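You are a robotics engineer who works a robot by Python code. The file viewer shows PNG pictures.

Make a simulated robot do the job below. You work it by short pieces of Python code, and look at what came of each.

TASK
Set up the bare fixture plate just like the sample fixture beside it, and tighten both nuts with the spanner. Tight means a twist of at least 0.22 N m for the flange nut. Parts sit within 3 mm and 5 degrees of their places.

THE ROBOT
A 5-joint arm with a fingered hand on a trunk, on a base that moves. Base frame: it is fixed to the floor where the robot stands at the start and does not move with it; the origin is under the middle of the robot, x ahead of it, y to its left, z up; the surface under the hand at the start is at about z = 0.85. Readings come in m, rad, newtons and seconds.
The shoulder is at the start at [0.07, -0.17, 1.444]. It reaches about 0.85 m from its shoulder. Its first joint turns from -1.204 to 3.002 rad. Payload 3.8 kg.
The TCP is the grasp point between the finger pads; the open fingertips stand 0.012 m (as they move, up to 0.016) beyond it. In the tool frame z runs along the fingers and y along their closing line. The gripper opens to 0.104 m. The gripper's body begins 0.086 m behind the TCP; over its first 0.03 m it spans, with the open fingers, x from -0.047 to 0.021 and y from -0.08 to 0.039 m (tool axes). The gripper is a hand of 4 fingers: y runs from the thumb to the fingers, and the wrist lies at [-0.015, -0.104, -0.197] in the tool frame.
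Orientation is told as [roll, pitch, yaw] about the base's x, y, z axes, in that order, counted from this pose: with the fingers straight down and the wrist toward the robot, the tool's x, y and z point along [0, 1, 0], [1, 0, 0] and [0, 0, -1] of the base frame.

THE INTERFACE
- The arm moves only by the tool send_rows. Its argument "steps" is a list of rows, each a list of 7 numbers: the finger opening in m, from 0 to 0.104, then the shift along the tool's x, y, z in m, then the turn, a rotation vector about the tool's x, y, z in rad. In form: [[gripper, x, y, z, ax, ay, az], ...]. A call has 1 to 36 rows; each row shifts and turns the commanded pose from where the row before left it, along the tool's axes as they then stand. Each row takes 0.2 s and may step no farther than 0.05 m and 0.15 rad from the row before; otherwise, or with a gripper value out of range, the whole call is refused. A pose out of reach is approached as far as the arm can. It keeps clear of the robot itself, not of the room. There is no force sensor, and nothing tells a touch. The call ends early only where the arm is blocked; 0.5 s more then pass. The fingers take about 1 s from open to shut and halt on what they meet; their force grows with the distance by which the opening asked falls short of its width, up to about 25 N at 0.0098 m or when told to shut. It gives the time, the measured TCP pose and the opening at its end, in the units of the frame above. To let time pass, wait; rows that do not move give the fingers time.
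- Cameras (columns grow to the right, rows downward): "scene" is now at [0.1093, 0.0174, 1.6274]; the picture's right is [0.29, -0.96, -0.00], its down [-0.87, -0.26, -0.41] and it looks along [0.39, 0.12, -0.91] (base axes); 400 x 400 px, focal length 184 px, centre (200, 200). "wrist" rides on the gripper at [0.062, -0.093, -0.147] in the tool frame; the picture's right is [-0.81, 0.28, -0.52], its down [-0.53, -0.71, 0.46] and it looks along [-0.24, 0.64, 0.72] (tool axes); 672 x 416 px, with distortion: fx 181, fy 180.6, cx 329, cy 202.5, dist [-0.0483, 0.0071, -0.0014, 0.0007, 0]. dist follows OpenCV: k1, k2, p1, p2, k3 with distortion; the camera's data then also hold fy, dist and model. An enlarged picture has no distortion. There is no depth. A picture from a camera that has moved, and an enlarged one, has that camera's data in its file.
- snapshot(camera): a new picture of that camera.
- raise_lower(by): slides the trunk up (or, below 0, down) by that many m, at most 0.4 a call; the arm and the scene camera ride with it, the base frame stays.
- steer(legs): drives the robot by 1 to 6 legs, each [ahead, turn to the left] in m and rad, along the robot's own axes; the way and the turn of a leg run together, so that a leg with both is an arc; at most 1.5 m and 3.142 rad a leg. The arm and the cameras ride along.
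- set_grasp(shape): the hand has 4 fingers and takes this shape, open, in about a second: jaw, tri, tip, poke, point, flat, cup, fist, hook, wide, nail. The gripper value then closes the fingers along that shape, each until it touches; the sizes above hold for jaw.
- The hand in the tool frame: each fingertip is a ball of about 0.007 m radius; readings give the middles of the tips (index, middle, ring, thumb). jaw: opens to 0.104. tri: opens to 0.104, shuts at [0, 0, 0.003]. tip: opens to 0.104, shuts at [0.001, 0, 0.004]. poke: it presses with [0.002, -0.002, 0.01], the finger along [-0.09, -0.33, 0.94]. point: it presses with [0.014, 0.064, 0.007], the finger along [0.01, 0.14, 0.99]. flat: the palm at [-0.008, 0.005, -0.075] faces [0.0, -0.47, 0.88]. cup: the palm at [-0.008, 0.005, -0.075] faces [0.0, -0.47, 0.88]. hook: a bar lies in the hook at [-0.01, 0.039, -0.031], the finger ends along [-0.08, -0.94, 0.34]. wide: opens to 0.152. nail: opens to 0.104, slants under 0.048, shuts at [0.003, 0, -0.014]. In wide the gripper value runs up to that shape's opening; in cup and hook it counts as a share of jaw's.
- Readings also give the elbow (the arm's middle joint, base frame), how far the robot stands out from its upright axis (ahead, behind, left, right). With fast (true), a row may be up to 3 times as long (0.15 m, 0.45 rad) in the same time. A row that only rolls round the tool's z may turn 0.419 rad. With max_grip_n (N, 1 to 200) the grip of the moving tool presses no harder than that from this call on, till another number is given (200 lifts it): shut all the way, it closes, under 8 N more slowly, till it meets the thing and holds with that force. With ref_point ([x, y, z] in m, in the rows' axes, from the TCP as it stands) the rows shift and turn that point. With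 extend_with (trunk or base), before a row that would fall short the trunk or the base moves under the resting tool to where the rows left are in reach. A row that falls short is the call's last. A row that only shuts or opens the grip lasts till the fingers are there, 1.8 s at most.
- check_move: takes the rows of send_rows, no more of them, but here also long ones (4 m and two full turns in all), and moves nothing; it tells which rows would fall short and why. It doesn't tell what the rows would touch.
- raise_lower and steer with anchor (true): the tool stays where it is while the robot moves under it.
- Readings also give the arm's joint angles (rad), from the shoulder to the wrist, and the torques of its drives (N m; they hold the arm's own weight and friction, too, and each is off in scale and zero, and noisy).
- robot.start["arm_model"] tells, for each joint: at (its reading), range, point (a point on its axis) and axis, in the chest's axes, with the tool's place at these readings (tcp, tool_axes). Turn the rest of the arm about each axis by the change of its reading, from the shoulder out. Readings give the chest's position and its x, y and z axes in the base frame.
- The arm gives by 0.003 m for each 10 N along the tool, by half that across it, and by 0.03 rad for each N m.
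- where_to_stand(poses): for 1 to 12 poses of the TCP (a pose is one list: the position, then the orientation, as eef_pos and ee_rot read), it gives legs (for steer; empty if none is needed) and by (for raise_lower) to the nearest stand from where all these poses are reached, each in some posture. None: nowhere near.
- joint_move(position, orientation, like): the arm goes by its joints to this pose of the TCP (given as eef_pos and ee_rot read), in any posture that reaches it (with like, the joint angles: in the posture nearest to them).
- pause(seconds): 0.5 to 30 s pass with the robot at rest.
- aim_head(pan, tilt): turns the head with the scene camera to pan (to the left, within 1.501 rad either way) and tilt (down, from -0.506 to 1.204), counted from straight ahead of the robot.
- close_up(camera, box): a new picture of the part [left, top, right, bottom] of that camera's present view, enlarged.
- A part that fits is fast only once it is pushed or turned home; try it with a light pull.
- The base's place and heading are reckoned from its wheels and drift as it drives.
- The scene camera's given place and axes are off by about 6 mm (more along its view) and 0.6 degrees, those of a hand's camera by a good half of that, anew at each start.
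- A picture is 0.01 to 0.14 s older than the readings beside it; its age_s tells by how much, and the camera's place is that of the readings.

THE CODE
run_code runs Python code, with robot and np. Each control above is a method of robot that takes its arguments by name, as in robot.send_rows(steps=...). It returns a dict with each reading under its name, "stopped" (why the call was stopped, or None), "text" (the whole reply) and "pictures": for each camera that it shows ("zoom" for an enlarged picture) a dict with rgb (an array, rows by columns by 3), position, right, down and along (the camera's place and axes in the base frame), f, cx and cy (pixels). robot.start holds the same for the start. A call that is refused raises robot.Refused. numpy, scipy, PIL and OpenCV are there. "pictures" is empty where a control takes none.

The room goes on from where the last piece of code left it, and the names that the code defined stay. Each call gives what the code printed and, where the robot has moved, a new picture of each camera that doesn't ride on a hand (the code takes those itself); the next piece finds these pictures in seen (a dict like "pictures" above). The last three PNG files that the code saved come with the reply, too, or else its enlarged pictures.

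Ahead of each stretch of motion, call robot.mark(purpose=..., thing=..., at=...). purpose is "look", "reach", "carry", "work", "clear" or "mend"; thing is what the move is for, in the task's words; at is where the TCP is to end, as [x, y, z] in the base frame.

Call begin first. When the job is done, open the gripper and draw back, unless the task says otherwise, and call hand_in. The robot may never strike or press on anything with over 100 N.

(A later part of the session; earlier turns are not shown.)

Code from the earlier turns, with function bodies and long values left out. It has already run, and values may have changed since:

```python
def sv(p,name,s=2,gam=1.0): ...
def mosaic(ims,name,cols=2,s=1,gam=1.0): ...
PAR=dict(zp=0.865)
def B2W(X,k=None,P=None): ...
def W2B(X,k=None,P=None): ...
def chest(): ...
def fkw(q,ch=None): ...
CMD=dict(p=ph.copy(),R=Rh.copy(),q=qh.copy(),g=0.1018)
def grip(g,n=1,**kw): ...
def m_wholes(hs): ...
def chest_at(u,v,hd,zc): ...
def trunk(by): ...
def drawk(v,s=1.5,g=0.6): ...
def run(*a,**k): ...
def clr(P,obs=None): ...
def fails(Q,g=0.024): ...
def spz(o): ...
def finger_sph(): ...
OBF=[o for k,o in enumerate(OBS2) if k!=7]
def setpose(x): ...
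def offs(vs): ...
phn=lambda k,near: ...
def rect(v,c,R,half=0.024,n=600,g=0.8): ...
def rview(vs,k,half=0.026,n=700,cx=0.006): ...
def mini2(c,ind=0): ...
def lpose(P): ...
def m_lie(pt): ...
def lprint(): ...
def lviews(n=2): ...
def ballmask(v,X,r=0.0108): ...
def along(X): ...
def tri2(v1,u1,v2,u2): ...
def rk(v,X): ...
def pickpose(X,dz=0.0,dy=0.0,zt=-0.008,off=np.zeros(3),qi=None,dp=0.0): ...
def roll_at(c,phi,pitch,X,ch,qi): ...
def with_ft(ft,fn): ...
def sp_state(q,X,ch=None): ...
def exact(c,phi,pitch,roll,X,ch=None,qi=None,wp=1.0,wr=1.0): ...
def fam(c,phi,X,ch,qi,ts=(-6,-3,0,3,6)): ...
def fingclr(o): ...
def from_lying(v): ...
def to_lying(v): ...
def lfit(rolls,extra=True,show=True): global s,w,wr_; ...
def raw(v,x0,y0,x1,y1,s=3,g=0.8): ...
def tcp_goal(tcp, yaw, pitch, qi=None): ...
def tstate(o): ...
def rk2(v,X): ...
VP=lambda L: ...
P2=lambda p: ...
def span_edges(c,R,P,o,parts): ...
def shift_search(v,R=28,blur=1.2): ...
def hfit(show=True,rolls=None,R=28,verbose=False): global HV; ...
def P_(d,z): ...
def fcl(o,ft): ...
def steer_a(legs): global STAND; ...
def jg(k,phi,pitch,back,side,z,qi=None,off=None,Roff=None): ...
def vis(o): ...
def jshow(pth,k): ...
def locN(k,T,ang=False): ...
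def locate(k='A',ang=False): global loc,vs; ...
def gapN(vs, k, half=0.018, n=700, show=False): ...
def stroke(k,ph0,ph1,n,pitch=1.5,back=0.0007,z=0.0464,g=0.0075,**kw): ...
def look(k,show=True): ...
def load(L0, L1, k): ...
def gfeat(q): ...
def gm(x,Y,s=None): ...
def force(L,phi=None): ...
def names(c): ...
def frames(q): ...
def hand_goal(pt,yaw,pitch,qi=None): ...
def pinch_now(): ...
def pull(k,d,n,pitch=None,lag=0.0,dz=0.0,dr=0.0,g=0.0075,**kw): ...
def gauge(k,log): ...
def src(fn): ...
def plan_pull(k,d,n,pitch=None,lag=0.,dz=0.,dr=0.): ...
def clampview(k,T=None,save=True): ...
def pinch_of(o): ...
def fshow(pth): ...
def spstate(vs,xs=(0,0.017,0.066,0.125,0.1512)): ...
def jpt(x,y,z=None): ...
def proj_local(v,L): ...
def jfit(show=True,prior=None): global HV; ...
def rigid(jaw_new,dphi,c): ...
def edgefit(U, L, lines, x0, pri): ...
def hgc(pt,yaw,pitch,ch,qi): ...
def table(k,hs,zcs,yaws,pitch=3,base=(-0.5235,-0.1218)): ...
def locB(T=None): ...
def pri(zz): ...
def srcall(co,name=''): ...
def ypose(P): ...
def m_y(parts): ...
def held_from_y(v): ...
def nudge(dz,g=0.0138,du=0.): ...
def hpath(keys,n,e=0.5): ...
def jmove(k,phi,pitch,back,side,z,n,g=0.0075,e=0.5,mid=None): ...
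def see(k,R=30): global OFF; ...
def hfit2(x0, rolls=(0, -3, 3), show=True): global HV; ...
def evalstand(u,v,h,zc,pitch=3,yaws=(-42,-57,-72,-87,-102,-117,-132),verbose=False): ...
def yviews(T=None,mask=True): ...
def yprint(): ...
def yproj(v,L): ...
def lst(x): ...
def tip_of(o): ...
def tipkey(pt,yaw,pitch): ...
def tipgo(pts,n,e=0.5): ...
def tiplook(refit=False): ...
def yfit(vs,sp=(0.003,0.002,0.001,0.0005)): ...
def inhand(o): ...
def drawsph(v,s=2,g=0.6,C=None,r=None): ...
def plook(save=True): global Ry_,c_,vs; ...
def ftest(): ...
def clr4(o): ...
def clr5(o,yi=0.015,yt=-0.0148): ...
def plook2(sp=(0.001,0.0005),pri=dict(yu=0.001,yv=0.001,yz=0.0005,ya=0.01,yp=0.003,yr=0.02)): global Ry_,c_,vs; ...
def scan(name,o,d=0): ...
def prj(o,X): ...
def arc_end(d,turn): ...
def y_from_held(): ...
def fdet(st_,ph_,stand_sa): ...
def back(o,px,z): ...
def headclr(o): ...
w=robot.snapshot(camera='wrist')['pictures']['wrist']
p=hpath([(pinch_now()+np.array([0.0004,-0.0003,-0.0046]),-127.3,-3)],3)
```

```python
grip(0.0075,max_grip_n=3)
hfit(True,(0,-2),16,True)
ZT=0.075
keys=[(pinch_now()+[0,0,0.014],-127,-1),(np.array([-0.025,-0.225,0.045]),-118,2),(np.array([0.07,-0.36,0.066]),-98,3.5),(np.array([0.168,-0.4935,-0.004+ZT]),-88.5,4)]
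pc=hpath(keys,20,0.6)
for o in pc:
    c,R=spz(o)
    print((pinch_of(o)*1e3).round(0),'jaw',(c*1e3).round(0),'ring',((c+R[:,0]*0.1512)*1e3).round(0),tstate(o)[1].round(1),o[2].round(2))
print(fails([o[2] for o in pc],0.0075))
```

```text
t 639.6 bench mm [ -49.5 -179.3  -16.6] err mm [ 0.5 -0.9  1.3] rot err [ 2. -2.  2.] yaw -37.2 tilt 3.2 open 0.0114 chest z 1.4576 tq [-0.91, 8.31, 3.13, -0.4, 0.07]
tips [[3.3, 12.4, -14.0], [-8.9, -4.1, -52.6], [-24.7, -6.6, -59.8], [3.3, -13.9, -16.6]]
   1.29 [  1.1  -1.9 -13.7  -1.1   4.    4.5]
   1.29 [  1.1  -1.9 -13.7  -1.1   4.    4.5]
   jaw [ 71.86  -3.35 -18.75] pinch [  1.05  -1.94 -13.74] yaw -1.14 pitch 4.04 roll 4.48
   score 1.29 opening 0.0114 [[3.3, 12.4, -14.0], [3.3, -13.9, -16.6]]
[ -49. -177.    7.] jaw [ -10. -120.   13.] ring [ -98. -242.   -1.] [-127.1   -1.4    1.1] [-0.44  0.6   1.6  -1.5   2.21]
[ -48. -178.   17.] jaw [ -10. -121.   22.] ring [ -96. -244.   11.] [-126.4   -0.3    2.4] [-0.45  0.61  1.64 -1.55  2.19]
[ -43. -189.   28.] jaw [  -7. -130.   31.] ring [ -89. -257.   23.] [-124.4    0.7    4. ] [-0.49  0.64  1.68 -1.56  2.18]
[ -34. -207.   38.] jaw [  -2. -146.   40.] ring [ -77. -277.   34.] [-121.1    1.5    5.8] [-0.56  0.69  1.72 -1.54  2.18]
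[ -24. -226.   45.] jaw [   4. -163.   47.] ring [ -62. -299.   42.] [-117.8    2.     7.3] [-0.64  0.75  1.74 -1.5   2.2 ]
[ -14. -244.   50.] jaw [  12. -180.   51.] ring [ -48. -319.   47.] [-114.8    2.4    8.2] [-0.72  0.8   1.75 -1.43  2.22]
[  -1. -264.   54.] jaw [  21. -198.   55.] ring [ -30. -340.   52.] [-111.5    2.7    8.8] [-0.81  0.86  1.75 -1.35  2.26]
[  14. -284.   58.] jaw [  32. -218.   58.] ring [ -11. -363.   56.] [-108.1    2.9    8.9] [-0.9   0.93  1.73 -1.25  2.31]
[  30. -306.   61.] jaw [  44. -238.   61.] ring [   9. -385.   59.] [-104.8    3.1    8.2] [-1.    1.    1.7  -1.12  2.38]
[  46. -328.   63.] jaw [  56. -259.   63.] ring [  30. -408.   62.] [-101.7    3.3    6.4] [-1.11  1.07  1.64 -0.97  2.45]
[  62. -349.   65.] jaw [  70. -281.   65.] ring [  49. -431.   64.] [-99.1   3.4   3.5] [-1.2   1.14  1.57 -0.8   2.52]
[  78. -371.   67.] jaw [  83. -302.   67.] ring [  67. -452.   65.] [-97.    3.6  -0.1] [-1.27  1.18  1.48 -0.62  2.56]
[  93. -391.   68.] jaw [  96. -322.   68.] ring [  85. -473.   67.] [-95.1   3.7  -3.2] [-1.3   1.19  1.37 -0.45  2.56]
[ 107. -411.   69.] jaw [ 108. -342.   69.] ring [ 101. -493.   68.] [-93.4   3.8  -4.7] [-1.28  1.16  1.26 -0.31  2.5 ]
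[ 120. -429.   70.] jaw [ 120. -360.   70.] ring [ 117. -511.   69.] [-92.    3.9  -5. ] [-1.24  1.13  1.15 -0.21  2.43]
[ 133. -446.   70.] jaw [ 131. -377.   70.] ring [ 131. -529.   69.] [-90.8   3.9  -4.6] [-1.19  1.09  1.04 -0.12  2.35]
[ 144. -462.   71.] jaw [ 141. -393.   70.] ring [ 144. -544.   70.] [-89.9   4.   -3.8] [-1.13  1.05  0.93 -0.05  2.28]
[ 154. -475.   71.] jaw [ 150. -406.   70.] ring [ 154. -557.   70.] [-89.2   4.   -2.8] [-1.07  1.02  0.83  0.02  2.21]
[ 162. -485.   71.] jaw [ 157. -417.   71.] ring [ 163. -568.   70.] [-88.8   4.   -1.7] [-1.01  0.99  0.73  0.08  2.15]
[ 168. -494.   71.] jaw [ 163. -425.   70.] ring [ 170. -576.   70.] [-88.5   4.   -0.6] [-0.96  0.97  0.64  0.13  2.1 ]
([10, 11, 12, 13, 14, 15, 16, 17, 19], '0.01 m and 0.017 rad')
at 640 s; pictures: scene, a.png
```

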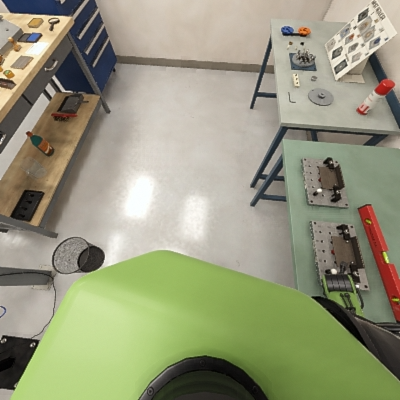

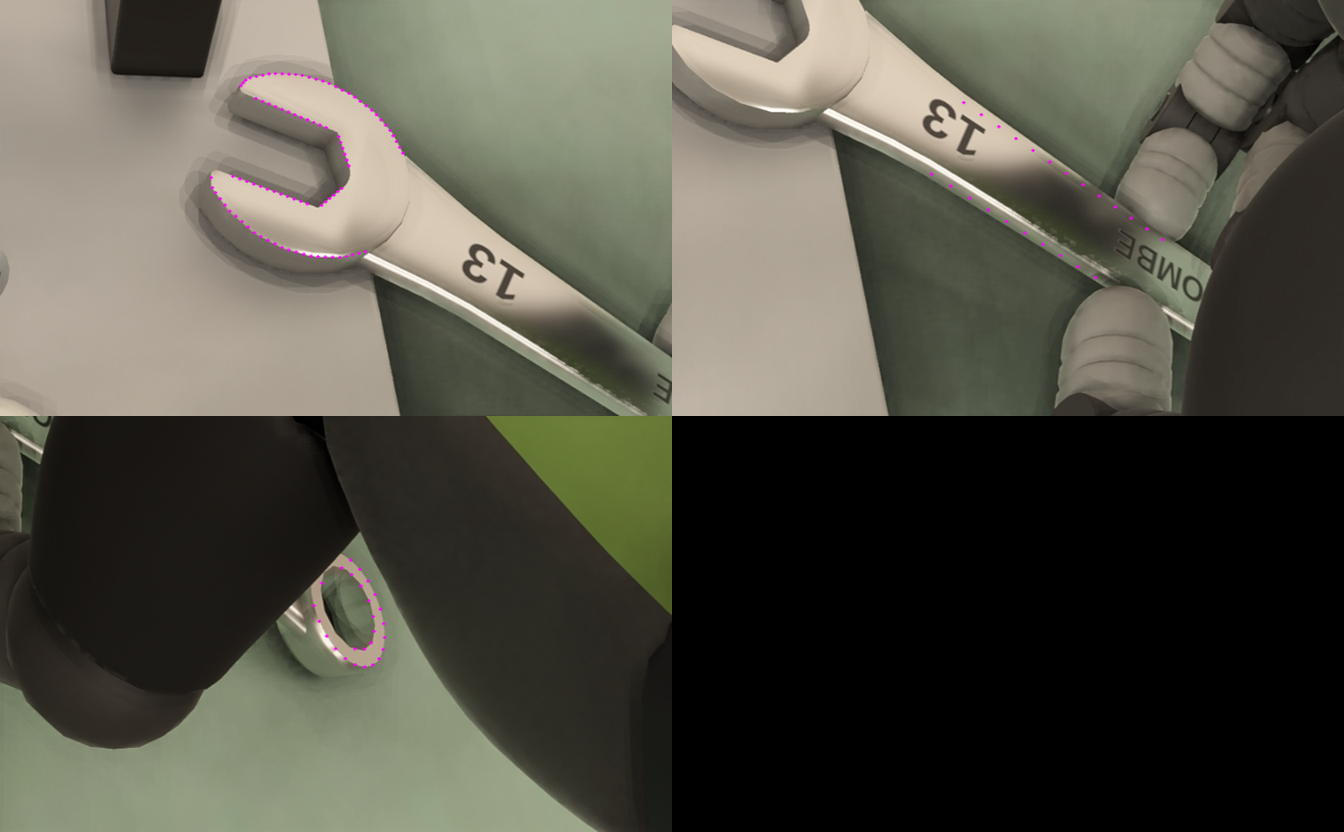

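```python
ch=chest()
def show_q(q,ch):
    o=list(fkw(q,ch))[:2]+[q]
    c,R=spz(o)
    print((pinch_of(o)*1e3).round(0),'jaw z %.0f ring z %.0f'%(c[2]*1e3,(c+R[:,0]*0.1512)[2]*1e3),tstate(o)[1].round(1),q.round(2))
qa=pc[3][2];qb=pc[-1][2]
for t in np.linspace(0,1,9): show_q(qa+(qb-qa)*t,ch)
print('low straight path, present stand')
for d,turn in ((0,0),(0,-8),(-0.10,0),(-0.16,0),(-0.08,-8)):
    u_,v_,h=arc_end(d,turn); chh=chest_at(u_,v_,h,1.4576)
    # start pose rides with the base
    o=hand_goal(np.array([-0.045,-0.183,0.032]),-125,1); q=o[2]
    o2=list(fkw(q,chh))[:2]+[q]; P0_=pinch_of(o2); y0=tstate(o2)[1][0]
    for zt in (0.05,0.075):
        P1=np.array([0.168,-0.4935,-0.004+zt]); qq=q.copy(); out=[]
        for t in np.linspace(0,1,9):
            pt=P0_+(P1-P0_)*t; pt[2]=P0_[2]+(P1[2]-P0_[2])*t**3
            qq,r,c=hgc(pt,y0+(-88.5-y0)*min(1,t*1.3),1+3*t,chh,qq)
            out.append((qq[0],r,c,qq[2]))
        out=np.array(out)
        print(d,turn,zt,P0_.round(3),'q0',out[:,0].round(2),'roll',out[:,1].round(0),'cost %.1g q2 %.2f'%(out[:,2].max(),out[-1,3]))
```

```text
[ -34. -207.   38.] jaw z 40 ring z 34 [-121.1    1.5    5.8] [-0.56  0.69  1.72 -1.54  2.18]
[  -4. -237.   15.] jaw z 17 ring z 11 [-117.3    1.5    5.8] [-0.61  0.73  1.58 -1.33  2.17]
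[  26. -271.   -1.] jaw z 1 ring z -5 [-113.4    1.6    5.6] [-0.66  0.76  1.45 -1.13  2.16]
[  55. -308.   -9.] jaw z -8 ring z -13 [-109.3    1.9    5.1] [-0.71  0.8   1.31 -0.92  2.15]
[  83. -348.  -10.] jaw z -8 ring z -13 [-105.3    2.2    4.5] [-0.76  0.83  1.18 -0.71  2.14]
[ 108. -387.   -2.] jaw z -1 ring z -4 [-101.1    2.7    3.6] [-0.81  0.87  1.04 -0.5   2.13]
[ 131. -426.   15.] jaw z 15 ring z 13 [-96.9   3.1   2.5] [-0.86  0.9   0.91 -0.29  2.12]
[ 151. -461.   39.] jaw z 39 ring z 38 [-92.7   3.6   1.1] [-0.91  0.93  0.78 -0.08  2.11]
[ 168. -494.   71.] jaw z 70 ring z 70 [-88.5   4.   -0.6] [-0.96  0.97  0.64  0.13  2.1 ]
low straight path, present stand
0 0 0.05 [-0.045 -0.183  0.032] q0 [-0.47 -0.6  -0.73 -0.87 -0.99 -1.06 -1.05 -0.96 -0.75] roll [ 4.  6.  7.  7.  4.  0. -3. -2.  2.] cost 1e-24 q2 0.43
0 0 0.075 [-0.045 -0.183  0.032] q0 [-0.47 -0.6  -0.74 -0.87 -1.   -1.1  -1.11 -1.06 -0.96] roll [ 4.  6.  7.  7.  4. -0. -4. -3. -1.] cost 1e-24 q2 0.64
0 -8 0.05 [-0.036 -0.255  0.032] q0 [-0.47 -0.57 -0.67 -0.78 -0.87 -0.93 -0.93 -0.86 -0.74] roll [4. 6. 7. 7. 5. 2. 0. 1. 4.] cost 2e-22 q2 0.68
0 -8 0.075 [-0.036 -0.255  0.032] q0 [-0.47 -0.57 -0.68 -0.78 -0.89 -0.97 -0.99 -0.97 -0.91] roll [ 4.  6.  7.  7.  5.  2. -0.  0.  2.] cost 2e-22 q2 0.83
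-0.1 0 0.05 [-0.063 -0.281  0.032] q0 [-0.47 -0.56 -0.65 -0.75 -0.84 -0.9  -0.93 -0.88 -0.79] roll [4. 6. 7. 8. 7. 5. 3. 4. 5.] cost 2e-23 q2 0.79
-0.1 0 0.075 [-0.063 -0.281  0.032] q0 [-0.47 -0.56 -0.66 -0.75 -0.85 -0.93 -0.99 -0.98 -0.96] roll [4. 6. 8. 8. 7. 5. 3. 3. 4.] cost 1e-22 q2 0.93
-0.16 0 0.05 [-0.074 -0.34   0.032] q0 [-0.47 -0.54 -0.61 -0.68 -0.74 -0.79 -0.81 -0.76 -0.68] roll [4. 6. 7. 8. 8. 7. 6. 7. 9.] cost 1e-23 q2 0.86
-0.16 0 0.075 [-0.074 -0.34   0.032] q0 [-0.47 -0.54 -0.61 -0.68 -0.75 -0.82 -0.86 -0.86 -0.84] roll [4. 6. 7. 8. 8. 8. 6. 7. 9.] cost 1e-24 q2 1.00
-0.08 -8 0.05 [-0.056 -0.332  0.032] q0 [-0.47 -0.54 -0.61 -0.68 -0.74 -0.79 -0.79 -0.74 -0.64] roll [4. 6. 7. 7. 7. 5. 4. 6. 8.] cost 3e-24 q2 0.83
-0.08 -8 0.075 [-0.056 -0.332  0.032] q0 [-0.47 -0.54 -0.61 -0.68 -0.76 -0.82 -0.85 -0.83 -0.8 ] roll [4. 6. 7. 7. 7. 6. 4. 5. 7.] cost 3e-23 q2 0.97
at 640 s; pictures: none, as the robot has not moved
```

```python
keys=[(pinch_now()+[0,0,0.016],-127,-1),(np.array([-0.026,-0.212,0.033]),-117,2),(np.array([0.068,-0.312,0.030]),-96,3.5),(np.array([0.136,-0.42,0.028]),-87,4),(np.array([0.168,-0.4935,0.053]),-87,4)]
pc=hpath(keys,20,0.6)
RK=[([0.0,-0.38,-0.02],[0.03,-0.228,0.012]),([0.078,-0.448,-0.02],[0.122,-0.235,0.0]),OBF[6],OBF[7],OBF[5]]
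for o in pc:
    c,R=spz(o)
    P=c+np.array([[x,y,-0.004] for x in np.linspace(-0.012,0.161,12) for y in (-0.012,0.012)])@R.T
    C,r=finger_sph(); PF=W2B(o[0]+C@o[1].T)
    print((pinch_of(o)*1e3).round(0),'jaw z %.0f ring z %.0f'%(c[2]*1e3,(c+R[:,0]*0.1512)[2]*1e3),tstate(o)[1].round(1),o[2].round(2),'clr %.0f %.0f'%(clr(P,RK).min()*1e3,(clr(PF,RK)-r).min()*1e3))
print(fails([o[2] for o in pc],0.0075))
```

```text
[ -49. -177.    8.] jaw z 14 ring z -1 [-127.2   -1.6    1.1] [-0.44  0.6   1.61 -1.5   2.22] clr 5 17
[ -48. -178.   17.] jaw z 22 ring z 10 [-126.4   -0.4    2.4] [-0.45  0.61  1.64 -1.55  2.19] clr 6 24
[ -40. -190.   27.] jaw z 30 ring z 22 [-122.9    0.9    3.9] [-0.5   0.65  1.67 -1.54  2.17] clr 14 25
[ -29. -208.   33.] jaw z 34 ring z 29 [-117.9    1.9    5.1] [-0.58  0.71  1.7  -1.48  2.15] clr 22 19
[ -16. -224.   33.] jaw z 34 ring z 30 [-114.     2.3    5.6] [-0.64  0.75  1.69 -1.39  2.14] clr 18 14
[  -1. -241.   33.] jaw z 33 ring z 30 [-109.9    2.7    5.9] [-0.71  0.8   1.67 -1.29  2.15] clr 15 11
[  17. -258.   32.] jaw z 32 ring z 30 [-105.8    3.     5.9] [-0.77  0.85  1.63 -1.17  2.16] clr 14 11
[  35. -276.   31.] jaw z 31 ring z 29 [-101.9    3.2    5.5] [-0.83  0.9   1.57 -1.04  2.17] clr 13 10
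[  54. -295.   30.] jaw z 30 ring z 29 [-98.4   3.4   4.6] [-0.89  0.94  1.5  -0.9   2.18] clr 13 12
[  71. -316.   30.] jaw z 30 ring z 29 [-95.5   3.5   3.4] [-0.93  0.97  1.43 -0.76  2.19] clr 24 14
[  87. -338.   29.] jaw z 29 ring z 28 [-92.9   3.7   2. ] [-0.97  0.99  1.34 -0.62  2.18] clr 24 20
[ 101. -360.   29.] jaw z 28 ring z 28 [-90.4   3.8   0.5] [-0.98  0.99  1.23 -0.47  2.16] clr 23 19
[ 115. -382.   28.] jaw z 28 ring z 28 [-88.5   3.9  -0.4] [-0.97  0.98  1.12 -0.34  2.12] clr 23 18
[ 127. -403.   28.] jaw z 28 ring z 27 [-87.3   4.   -0.7] [-0.94  0.96  1.   -0.23  2.07] clr 24 20
[ 138. -423.   28.] jaw z 28 ring z 27 [-87.    4.   -0.5] [-0.9   0.94  0.88 -0.13  2.03] clr 25 21
[ 147. -442.   31.] jaw z 31 ring z 30 [-87.    4.   -0.2] [-0.87  0.93  0.78 -0.05  2.  ] clr 28 26
[ 154. -458.   37.] jaw z 36 ring z 36 [-87.    4.    0.1] [-0.86  0.92  0.69  0.03  1.99] clr 35 35
[ 160. -473.   43.] jaw z 42 ring z 42 [-87.    4.    0.5] [-0.84  0.92  0.61  0.09  1.97] clr 43 47
[ 165. -485.   49.] jaw z 48 ring z 48 [-87.    4.    0.8] [-0.82  0.91  0.54  0.15  1.96] clr 50 57
[ 168. -494.   53.] jaw z 52 ring z 52 [-87.    4.    1.3] [-0.8   0.91  0.48  0.2   1.94] clr 55 66
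([], '')
at 640 s; pictures: scene
```

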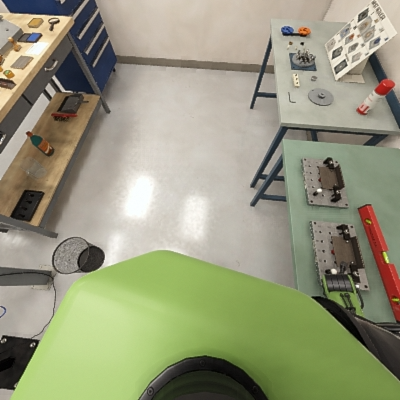

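```python
robot.mark(purpose='carry',thing='spanner back to its place on the bench',at=B2W(np.array([0.168,-0.497,-0.024])).tolist())
p=hpath([(pinch_now()+np.array([0.0,-0.001,0.010]),-127.3,-2)],3)
run(p,0.0075)
hfit(True,(0,-2,2),24,True)
```

```text
t 640.8 bench mm [ -50.1 -181.3   -7.4] err mm [-0.2 -1.6  0.5] rot err [5. 0. 2.] yaw -37.2 tilt 2.4 open 0.0105 chest z 1.4576 tq [-1.16, 8.95, 3.07, -0.45, 0.12]
   1.34 [  1.   -1.9 -12.8  -1.9   3.3   2.7]
   1.34 [  1.   -1.9 -12.8  -1.9   3.3   2.7]
   1.34 [  1.   -1.9 -12.8  -1.9   3.3   2.7]
   jaw [ 71.83  -4.28 -16.88] pinch [  0.99  -1.89 -12.77] yaw -1.94 pitch 3.32 roll 2.72
   score 1.34 opening 0.0105 [[3.3, 12.4, -14.0], [2.6, -14.1, -14.6]]
at 641 s; pictures: scene, a.png
```

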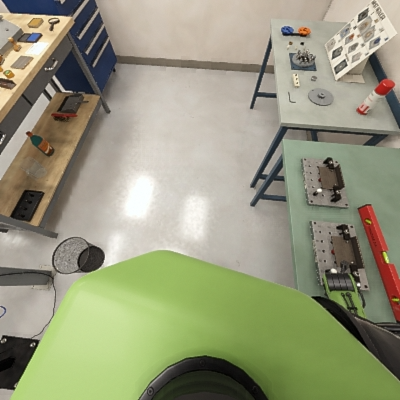

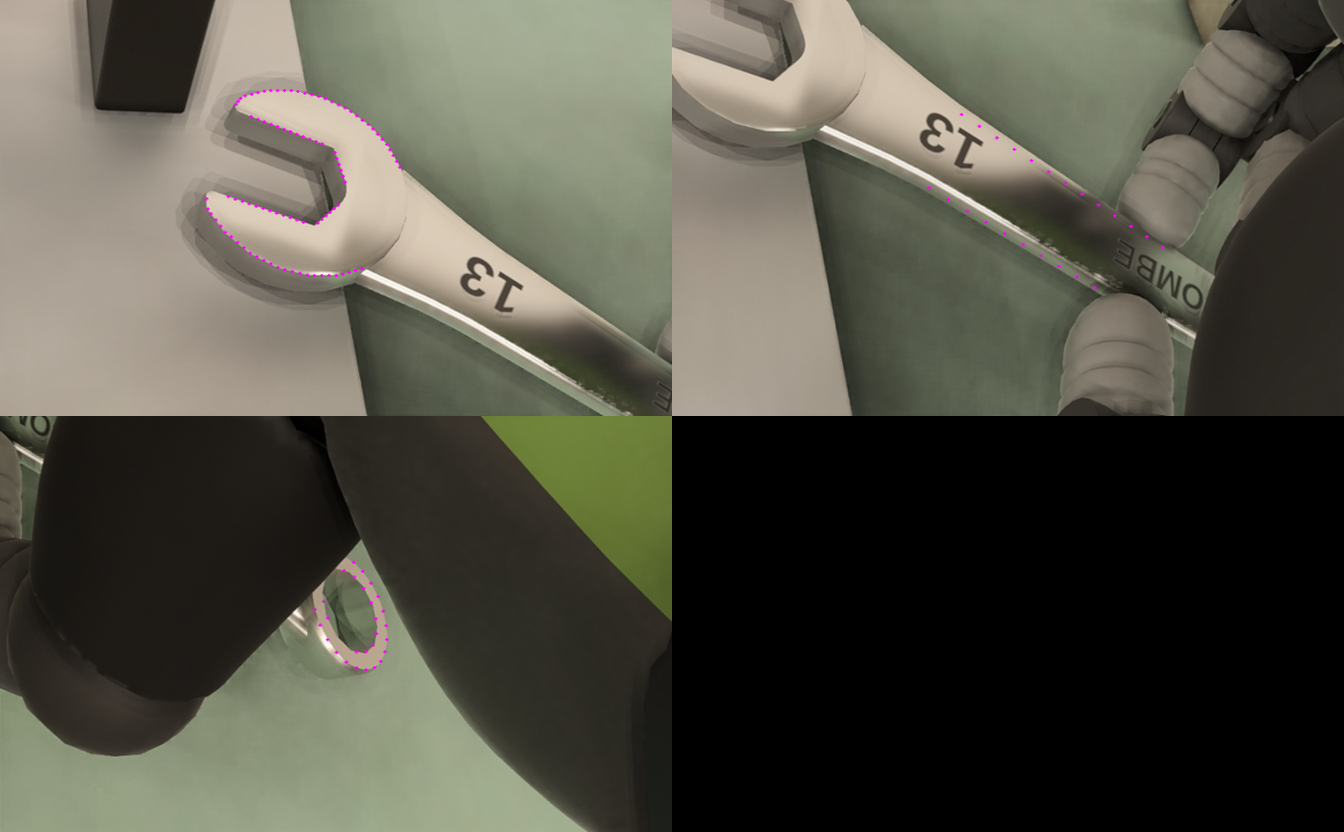

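```python
src(clampview)
TE=[([-0.055,-0.02,0],0.04,[m_wholes(['C1','D1']),'plate','pwork']),([-0.02,-0.085,0],0.04,[m_wholes(['E2']),'plate']),([0.03,-0.04,0.03],0.035,['pwork'])]
vs=locB(TE)
mosaic([drawk(v,1) for v in vs],'m.png',2,1)
```

```text
clampview : nutp k call1 =>n_; T pop_jump_:to L2 k 'A' compare_o:bool(==) pop_jump_:to L1 TWA jump_forw:to L3 TW jump_forw:to L3 T =>T; wv T np array|self n_ 0 binary_su n_ 1 binary_su 0.04 build_lis call1 0.042 'nut' k (+) build_lis build_tup build_lis (+) 2 ('n',) call2 =>vs; vs 0 binary_su pose =>pz; range 6 call1 get_iter j swap build_map swap get_iter for_iter:to L5 =>j; 'n%s_%d' pz, j build_tup (%) 0.003 map_add jump_back:to L4 end_for pop_top =>loc; =>j; fit vs None -1 binary_sl loc (0.002, 0.001, 0.0005) loc get_iter j swap build_map swap get_iter for_iter:to L7 =>j, j; 0 map_add jump_back:to L6 end_for pop_top swap =>j; 2.5 False ('prior', 'thr', 'verbose') call6 pop_top 0.04 =>half; 800 =>n; rect vs -1 binary_su np array|self n_ 0 binary_su n_ 1 binary_su 0.04 build_lis call1 np eye|self 3 call1 half, n 0.5 call6 =>im; PAR 'c%su' k (%) binary_su PAR 'c%sv' k (%) binary_su PAR 'c%sa' k (%) binary_su =>ca, cv_; =>cu; np array|self PAR 'cN' binary_su PAR 'cW' binary_su build_lis PAR 'cN' binary_su PAR 'cW' binary_su unary_neg build_lis PAR 'cH' binary_su PAR 'cW' binary_su unary_neg build_lis PAR 'cH' binary_su PAR 'cW' binary_su build_lis build_lis call1 =>pts; pts rz ca call1 None 2 build_sli None 2 build_sli build_tup binary_su T (@) cu, cv_ build_lis (+) =>P; np c_ P None None build_sli 0 build_tup binary_su n_ 0 binary_su (-) half (+) 2 half (*) (/) n (*) half, P None None build_sli 1 build_tup binary_su n_ 1 binary_su (-) (-) 2 half (*) (/) n (*) build_tup binary_su =>px; px get_iter for_iter:to L9 =>p_; cv2 circle|self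 im int p_ 0 binary_su call1 int p_ 1 binary_su call1 build_tup 3 (255, 255, 0) -1 call5 pop_top jump_back:to L8 end_for pop_top range 4 call1 get_iter for_iter:to L13 =>i; np linspace|self 0 1 14 call3 get_iter for_iter:to L12 =>t; px i binary_su 1 t (-) (*) px i 1 (+) 4 (%) binary_su t (*) (+) =>p_; cv2 circle|self im int p_ 0 binary_su call1 int p_ 1 binary_su call1 build_tup 1 (255, 255, 0) -1 call5 pop_top jump_back:to L11 end_for pop_top jump_back:to L10 end_for pop_top save to_bool pop_jump_:to L14 Image fromarray|self im call1 save|self 'c.png' call1 pop_top im return_va swap pop_top swap =>j; reraise swap pop_top swap =>j; reraise
views [(67, 0.61), (38, 1.02), (62, 1.03)]
at 641 s; pictures: m.png
```

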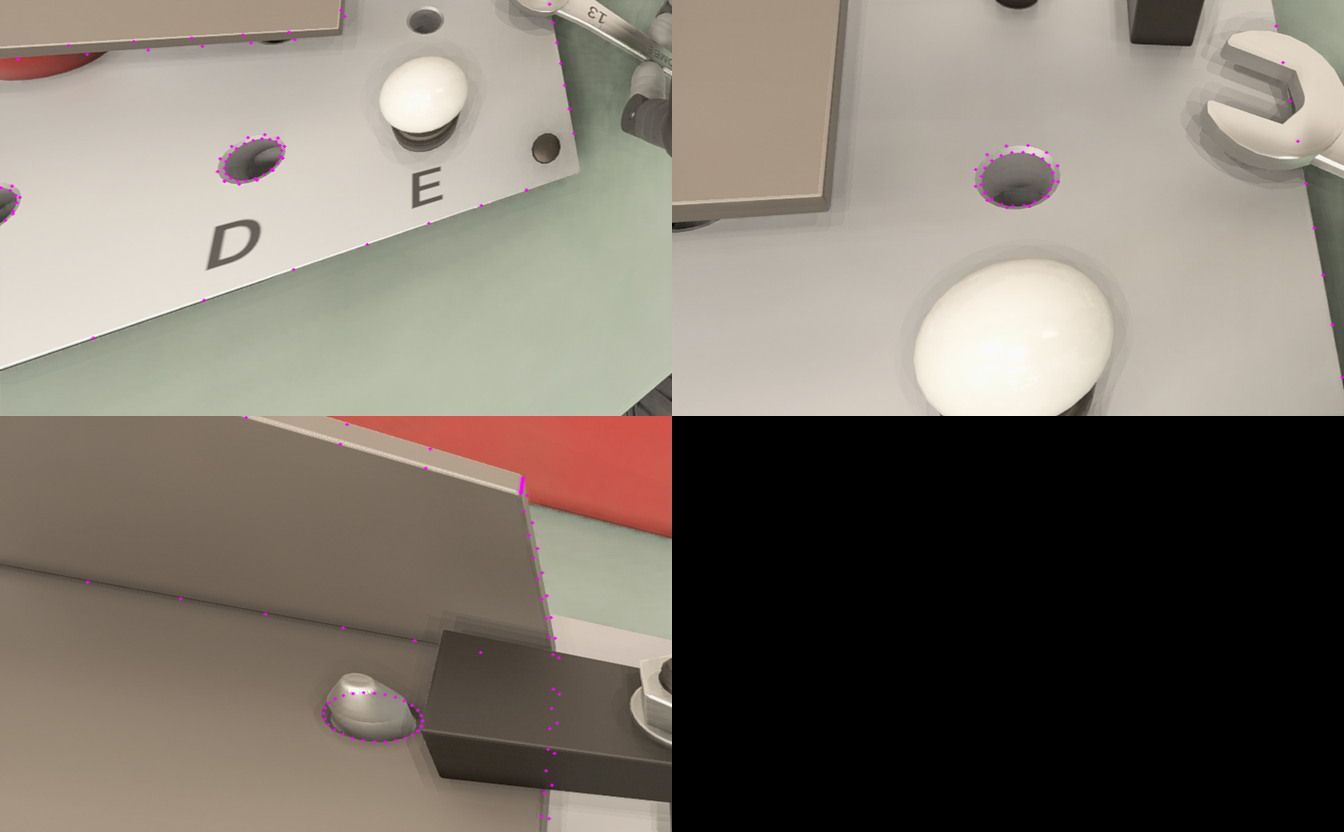

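```python
im=clampview('E',TE)
print({k:round(PAR[k],4) for k in PAR if k[0]=='c' and len(k)<=3})
print(np.degrees(PAR['cEa']),np.degrees(PAR['cAa']))
```

```text
{'clz': 0.021, 'clr': 0.005, 'cN': 0.0309, 'cH': -0.0315, 'cW': 0.0107, 'cT': 0.04, 'cU': 0.03, 'cL': -0.0202, 'chr': 0.0045, 'c1u': -0.0096, 'c1v': -0.2652, 'c1a': 0.0072, 'c2u': -0.0098, 'c2v': -0.3349, 'c2a': 0.0014, 'cho': 0.0054, 'czl': 0.0309, 'cEu': 0.0198, 'cEv': -0.0791, 'cEa': 1.578, 'cAu': 0.0204, 'cAv': 0.0797, 'cAa': -1.5658}
90.41371342939453 -89.7114719525085
at 641 s; pictures: c.png
```

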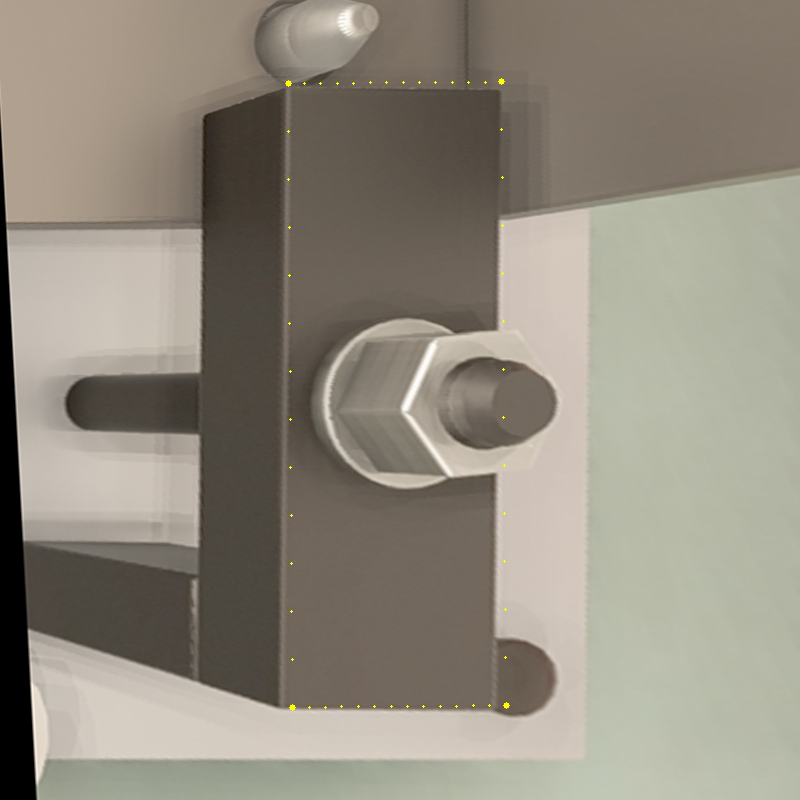

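```python
keys=[(pinch_now()+[0,-0.001,0.010],-126.5,-0.5),(np.array([-0.026,-0.212,0.034]),-117,2),(np.array([0.068,-0.312,0.031]),-96,3.3),(np.array([0.136,-0.42,0.029]),-87.5,3.3),(np.array([0.168,-0.4935,0.053]),-88,3.3)]
pc=hpath(keys,21,0.7)
f=fails([o[2] for o in pc],0.0075);print(f,min(o[2][0] for o in pc),(pinch_of(pc[0])*1e3).round(0))
assert not f[0]
run(pc,0.0075)
hfit(True,(0,-3,3),36,True)
w=robot.snapshot(camera='wrist')['pictures']['wrist']
sv(w,'w.png',2,0.8)
```

```text
([], '') -0.9833818504756845 [ -48. -178.   15.]
t 645.3 bench mm [ 168.9 -499.3   39.4] err mm [ 0.5 -2.   0.7] rot err [-1.  1. -1.] yaw 2.0 tilt 3.5 open 0.0094 chest z 1.4576 tq [-7.21, 11.14, -3.91, -0.28, 0.03]
   1.25 [  1.3  -1.6 -12.1   0.6   1.4   6. ]
   2.97 [  0.8  -2.8 -13.5  -0.5   2.7   5.2]
   3.07 [  1.   -3.1 -13.2  -0.2   2.3   1.4]
   jaw [ 72.27  -0.78 -13.74] pinch [  1.3   -1.56 -12.07] yaw 0.63 pitch 1.35 roll 6.00
   score 1.25 opening 0.0094 [[3.0, 11.9, -13.1], [2.9, -12.5, -15.1]]
at 645 s; pictures: scene, a.png, w.png
```

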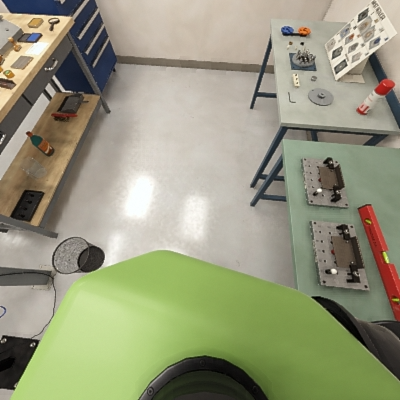

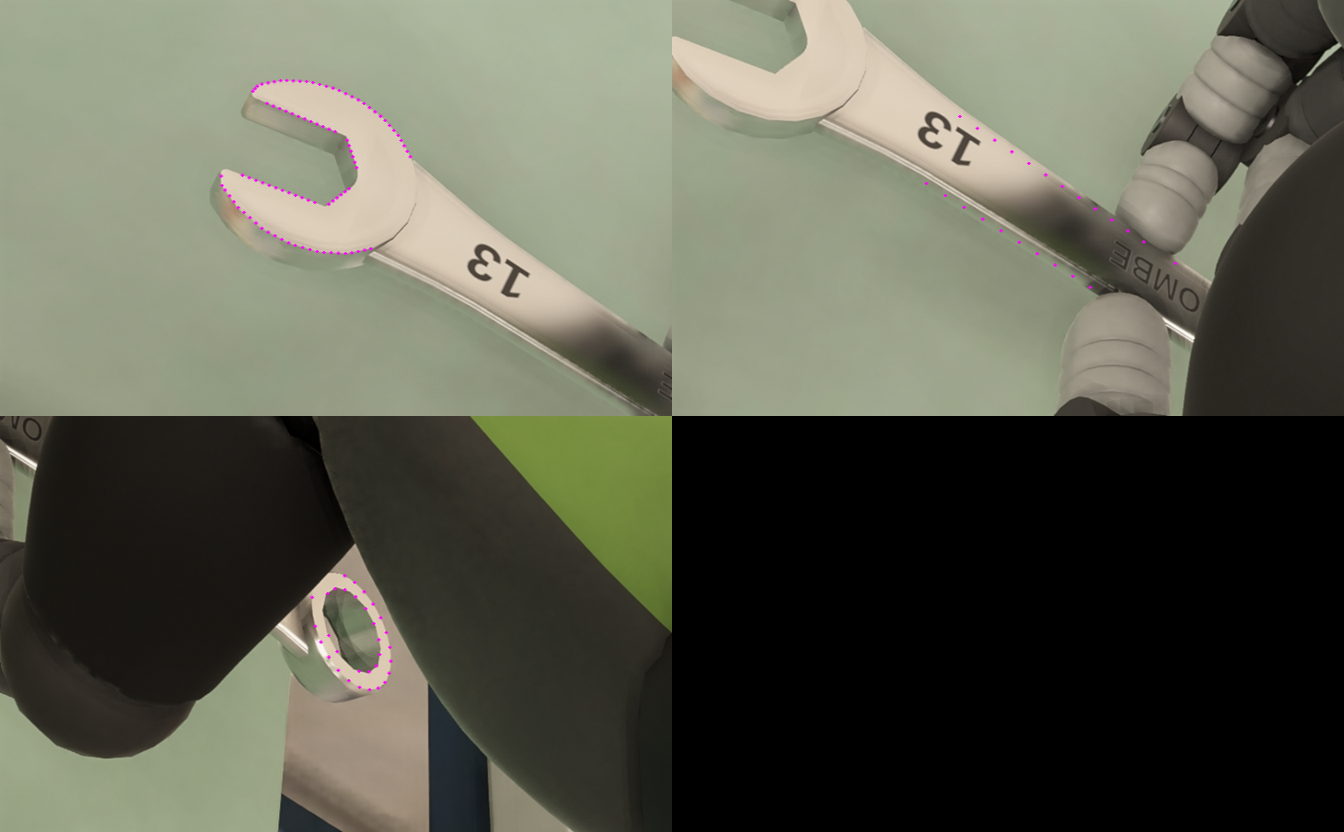

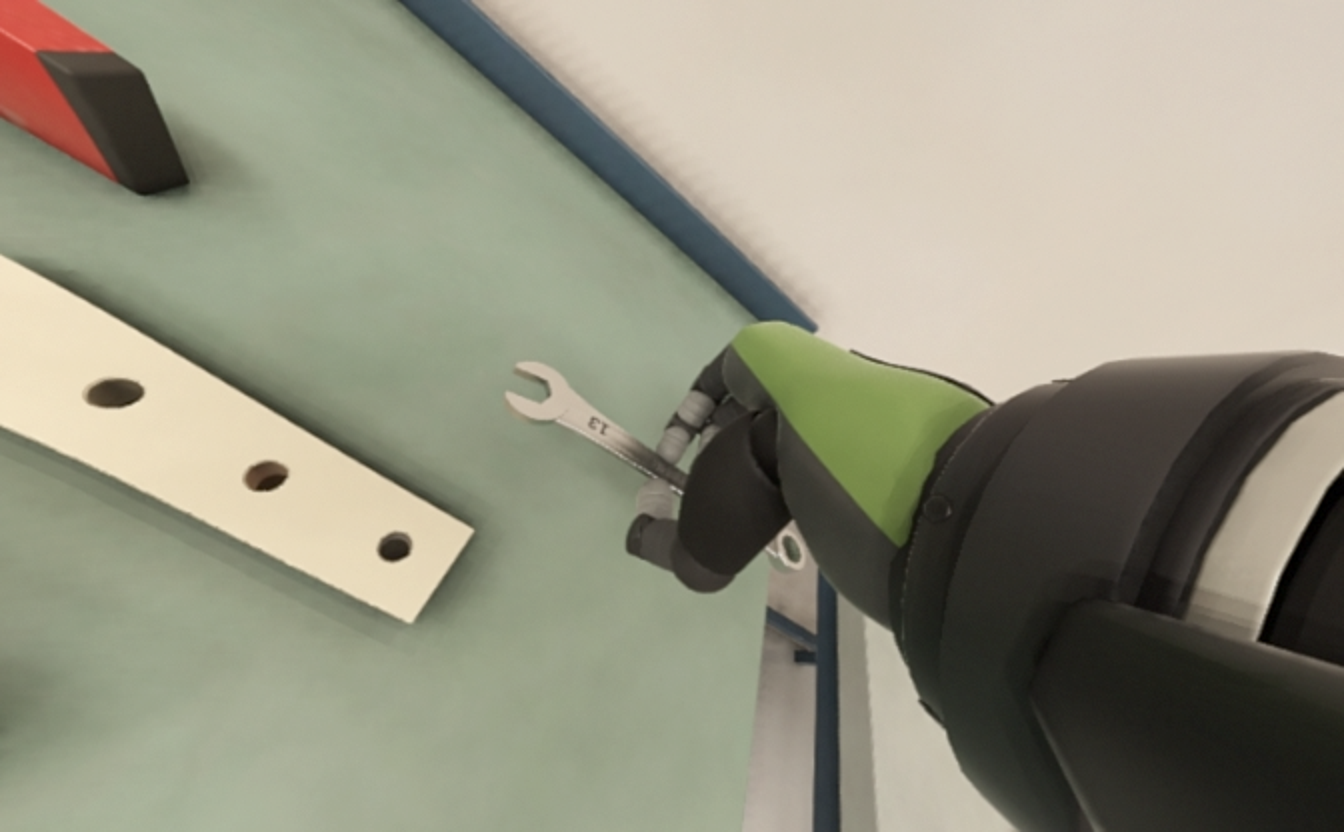

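```python
trunk(-0.061)
hfit(True,(0,-3,3),30,True)
print(pinch_now(),tstate([CMD['p'],CMD['R']])[1])
c,R=spz([CMD['p'],CMD['R']]);print(c*1e3,(c+R[:,0]*0.1512)*1e3)
ftest()
w=robot.snapshot(camera='wrist')['pictures']['wrist']
sv(w,'w.png',2,0.8)
```

```text
t 646.6 bench mm [ 168.2 -498.3  -21.3] err mm [-0.8 -0.9  0.7] rot err [ 0. -1. -1.] yaw 2.0 tilt 3.5 open 0.0095 chest z 1.3994 tq [-6.91, 11.16, -3.76, -0.34, 0.04]
   1.36 [  1.3  -1.6 -12.1   0.4   1.1   5.8]
   1.36 [  1.3  -1.6 -12.1   0.4   1.    5.8]
   1.36 [  1.3  -1.6 -12.1   0.4   1.    5.8]
   jaw [ 72.32  -1.08 -13.43] pinch [  1.33  -1.6  -12.12] yaw 0.42 pitch 1.05 roll 5.83
   score 1.36 opening 0.0095 [[3.0, 11.9, -13.1], [2.9, -12.5, -15.1]]
[ 0.1685 -0.4935 -0.0077] [-87.995    3.2632   1.3185]
[ 165.0757 -424.4781  -12.7846] [ 169.3148 -575.5072   -6.9799]
dt [ 0.65 -0.04 -0.42 -0.05 -0.03] F [-0.9  0.2  0.9] dq [-0.0128  0.0042  0.0125 -0.0049  0.0126]
at 647 s; pictures: scene, a.png, w.png
```

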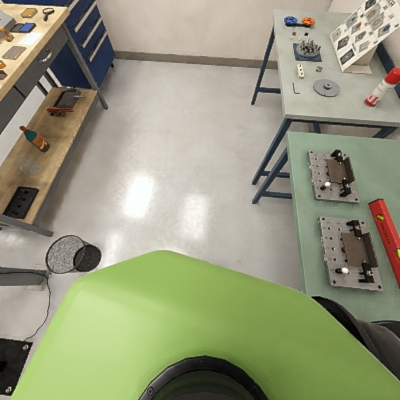

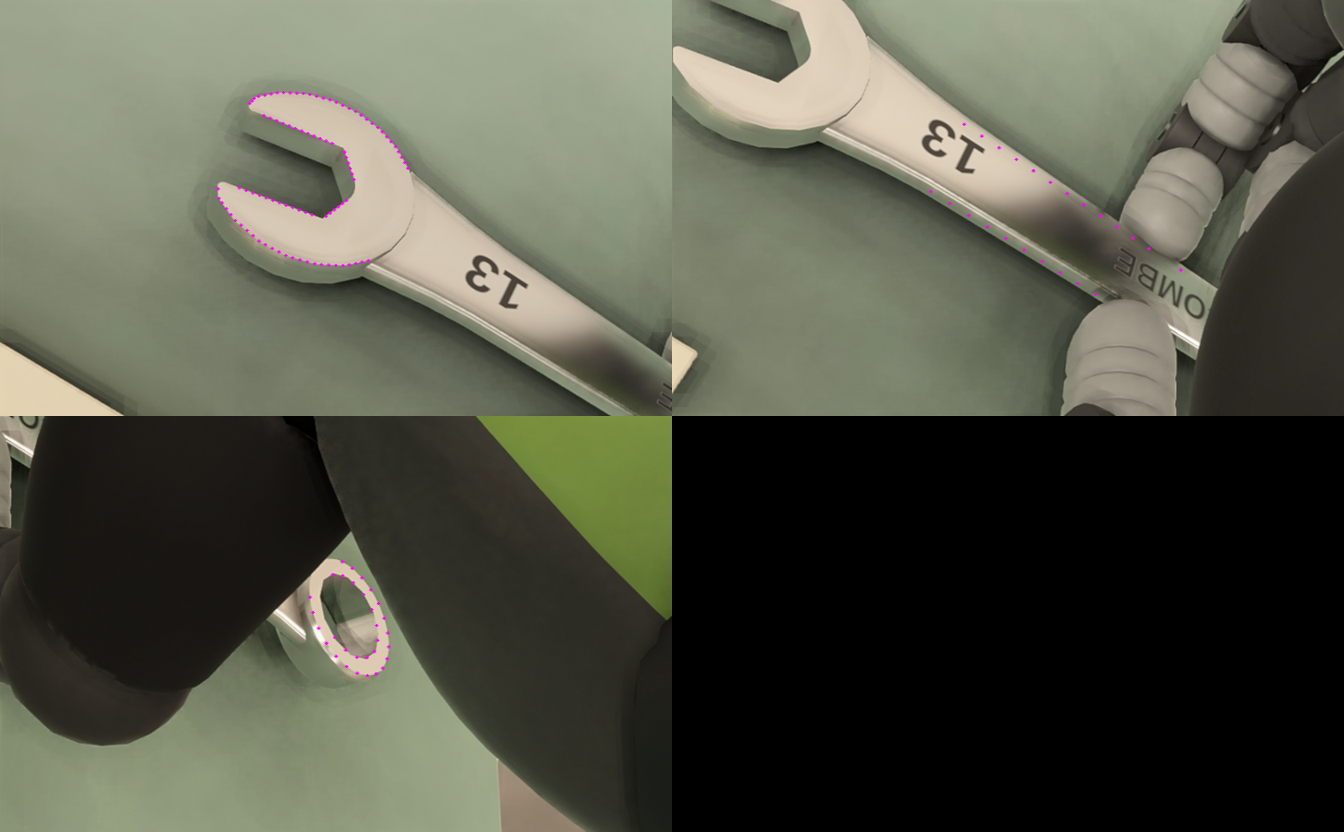

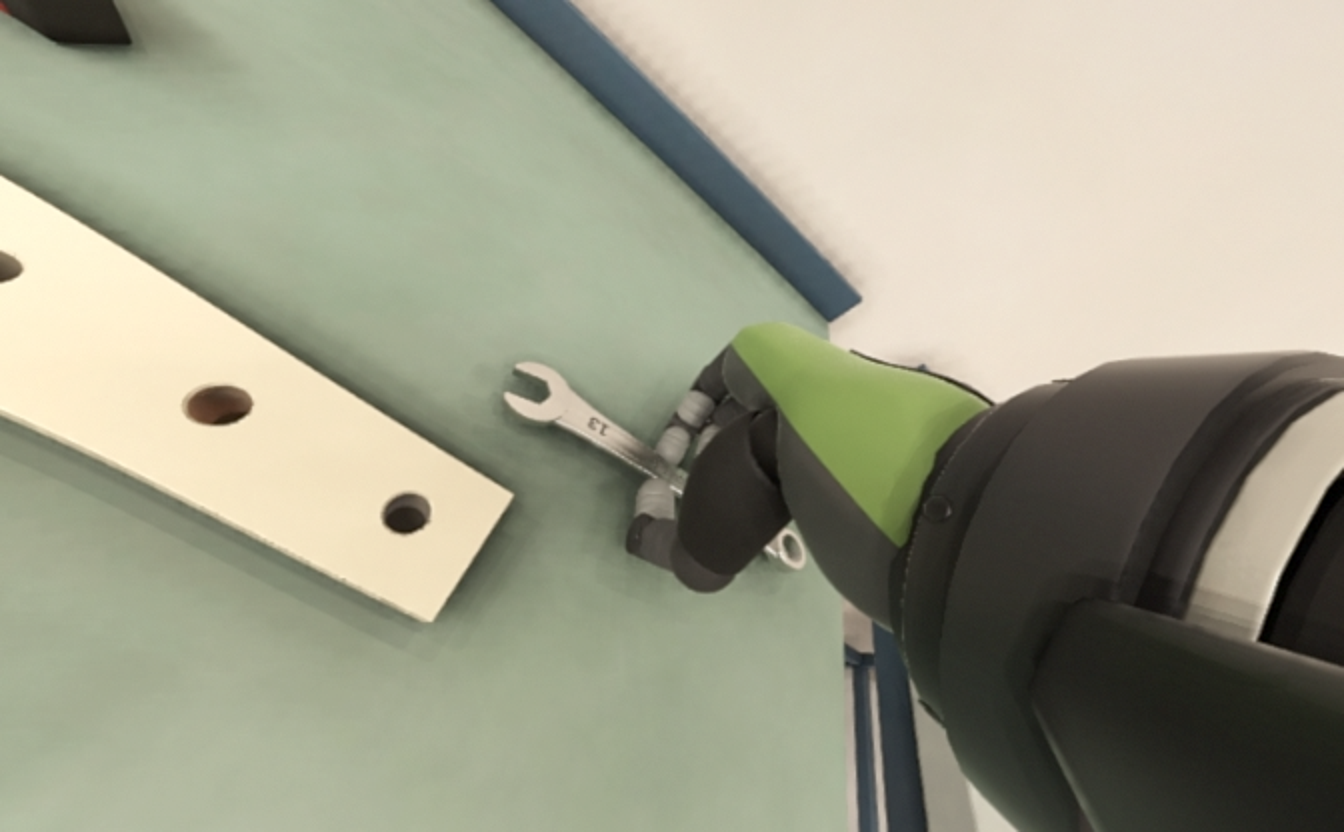

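```python
p=hpath([(np.array([0.1688,-0.4935,-0.0098]),-87.3,1.5)],2)
assert not fails([o[2] for o in p],0.0075)[0]
run(p,0.0075)
ftest()
robot.mark(purpose='clear',thing='spanner',at=B2W(np.array([0.15,-0.46,0.09])).tolist())
grip(0.026)
setpose([0.0013,-0.0016,-0.0075,0.4,1.5,1.5])
hfit(True,(0,-3,3),44,True)
c,R=spz([CMD['p'],CMD['R']]);print(c*1e3,(c+R[:,0]*0.1512)*1e3)
w=robot.snapshot(camera='wrist')['pictures']['wrist']
sv(w,'w.png',2,0.8)
```

```text
t 647.6 bench mm [ 170.7 -497.4  -23.9] err mm [ 1.2 -0.5  0.3] rot err [3. 1. 2.] yaw 2.8 tilt 2.7 open 0.0102 chest z 1.3973 tq [-7.2, 12.52, -3.04, -0.34, 0.03]
dt [ 0.25  0.4   0.28 -0.12 -0.04] F [-2.2  0.1  2. ] dq [ 0.0222 -0.0035 -0.0338  0.0193 -0.0157]
t 649.2 bench mm [ 170.5 -497.6  -23.6] err mm [ 0.9 -0.9  0.7] rot err [2. 0. 2.] yaw 2.8 tilt 2.8 open 0.0282 chest z 1.3973 tq [-6.53, 11.63, -3.61, -0.19, 0.03]
tips [[2.4, 20.1, -12.7], [-8.3, -3.6, -47.5], [-24.5, -6.8, -56.3], [1.8, -24.3, -14.9]]
   1.44 [ 1.5 -1.6 -8.1 -1.6  1.   1.9]
   1.45 [ 1.5 -1.5 -8.1 -1.6  0.9  1.9]
   1.45 [ 1.5 -1.6 -8.1 -1.6  0.9  1.9]
   jaw [72.48 -3.54 -9.31] pinch [ 1.52 -1.56 -8.12] yaw -1.60 pitch 0.96 roll 1.93
   score 1.44 opening 0.0282 [[2.4, 20.1, -12.7], [1.8, -24.3, -14.9]]
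[ 162.2702 -424.2657  -17.0351] [ 173.6896 -575.0251  -15.4173]
at 649 s; pictures: scene, a.png, w.png
```

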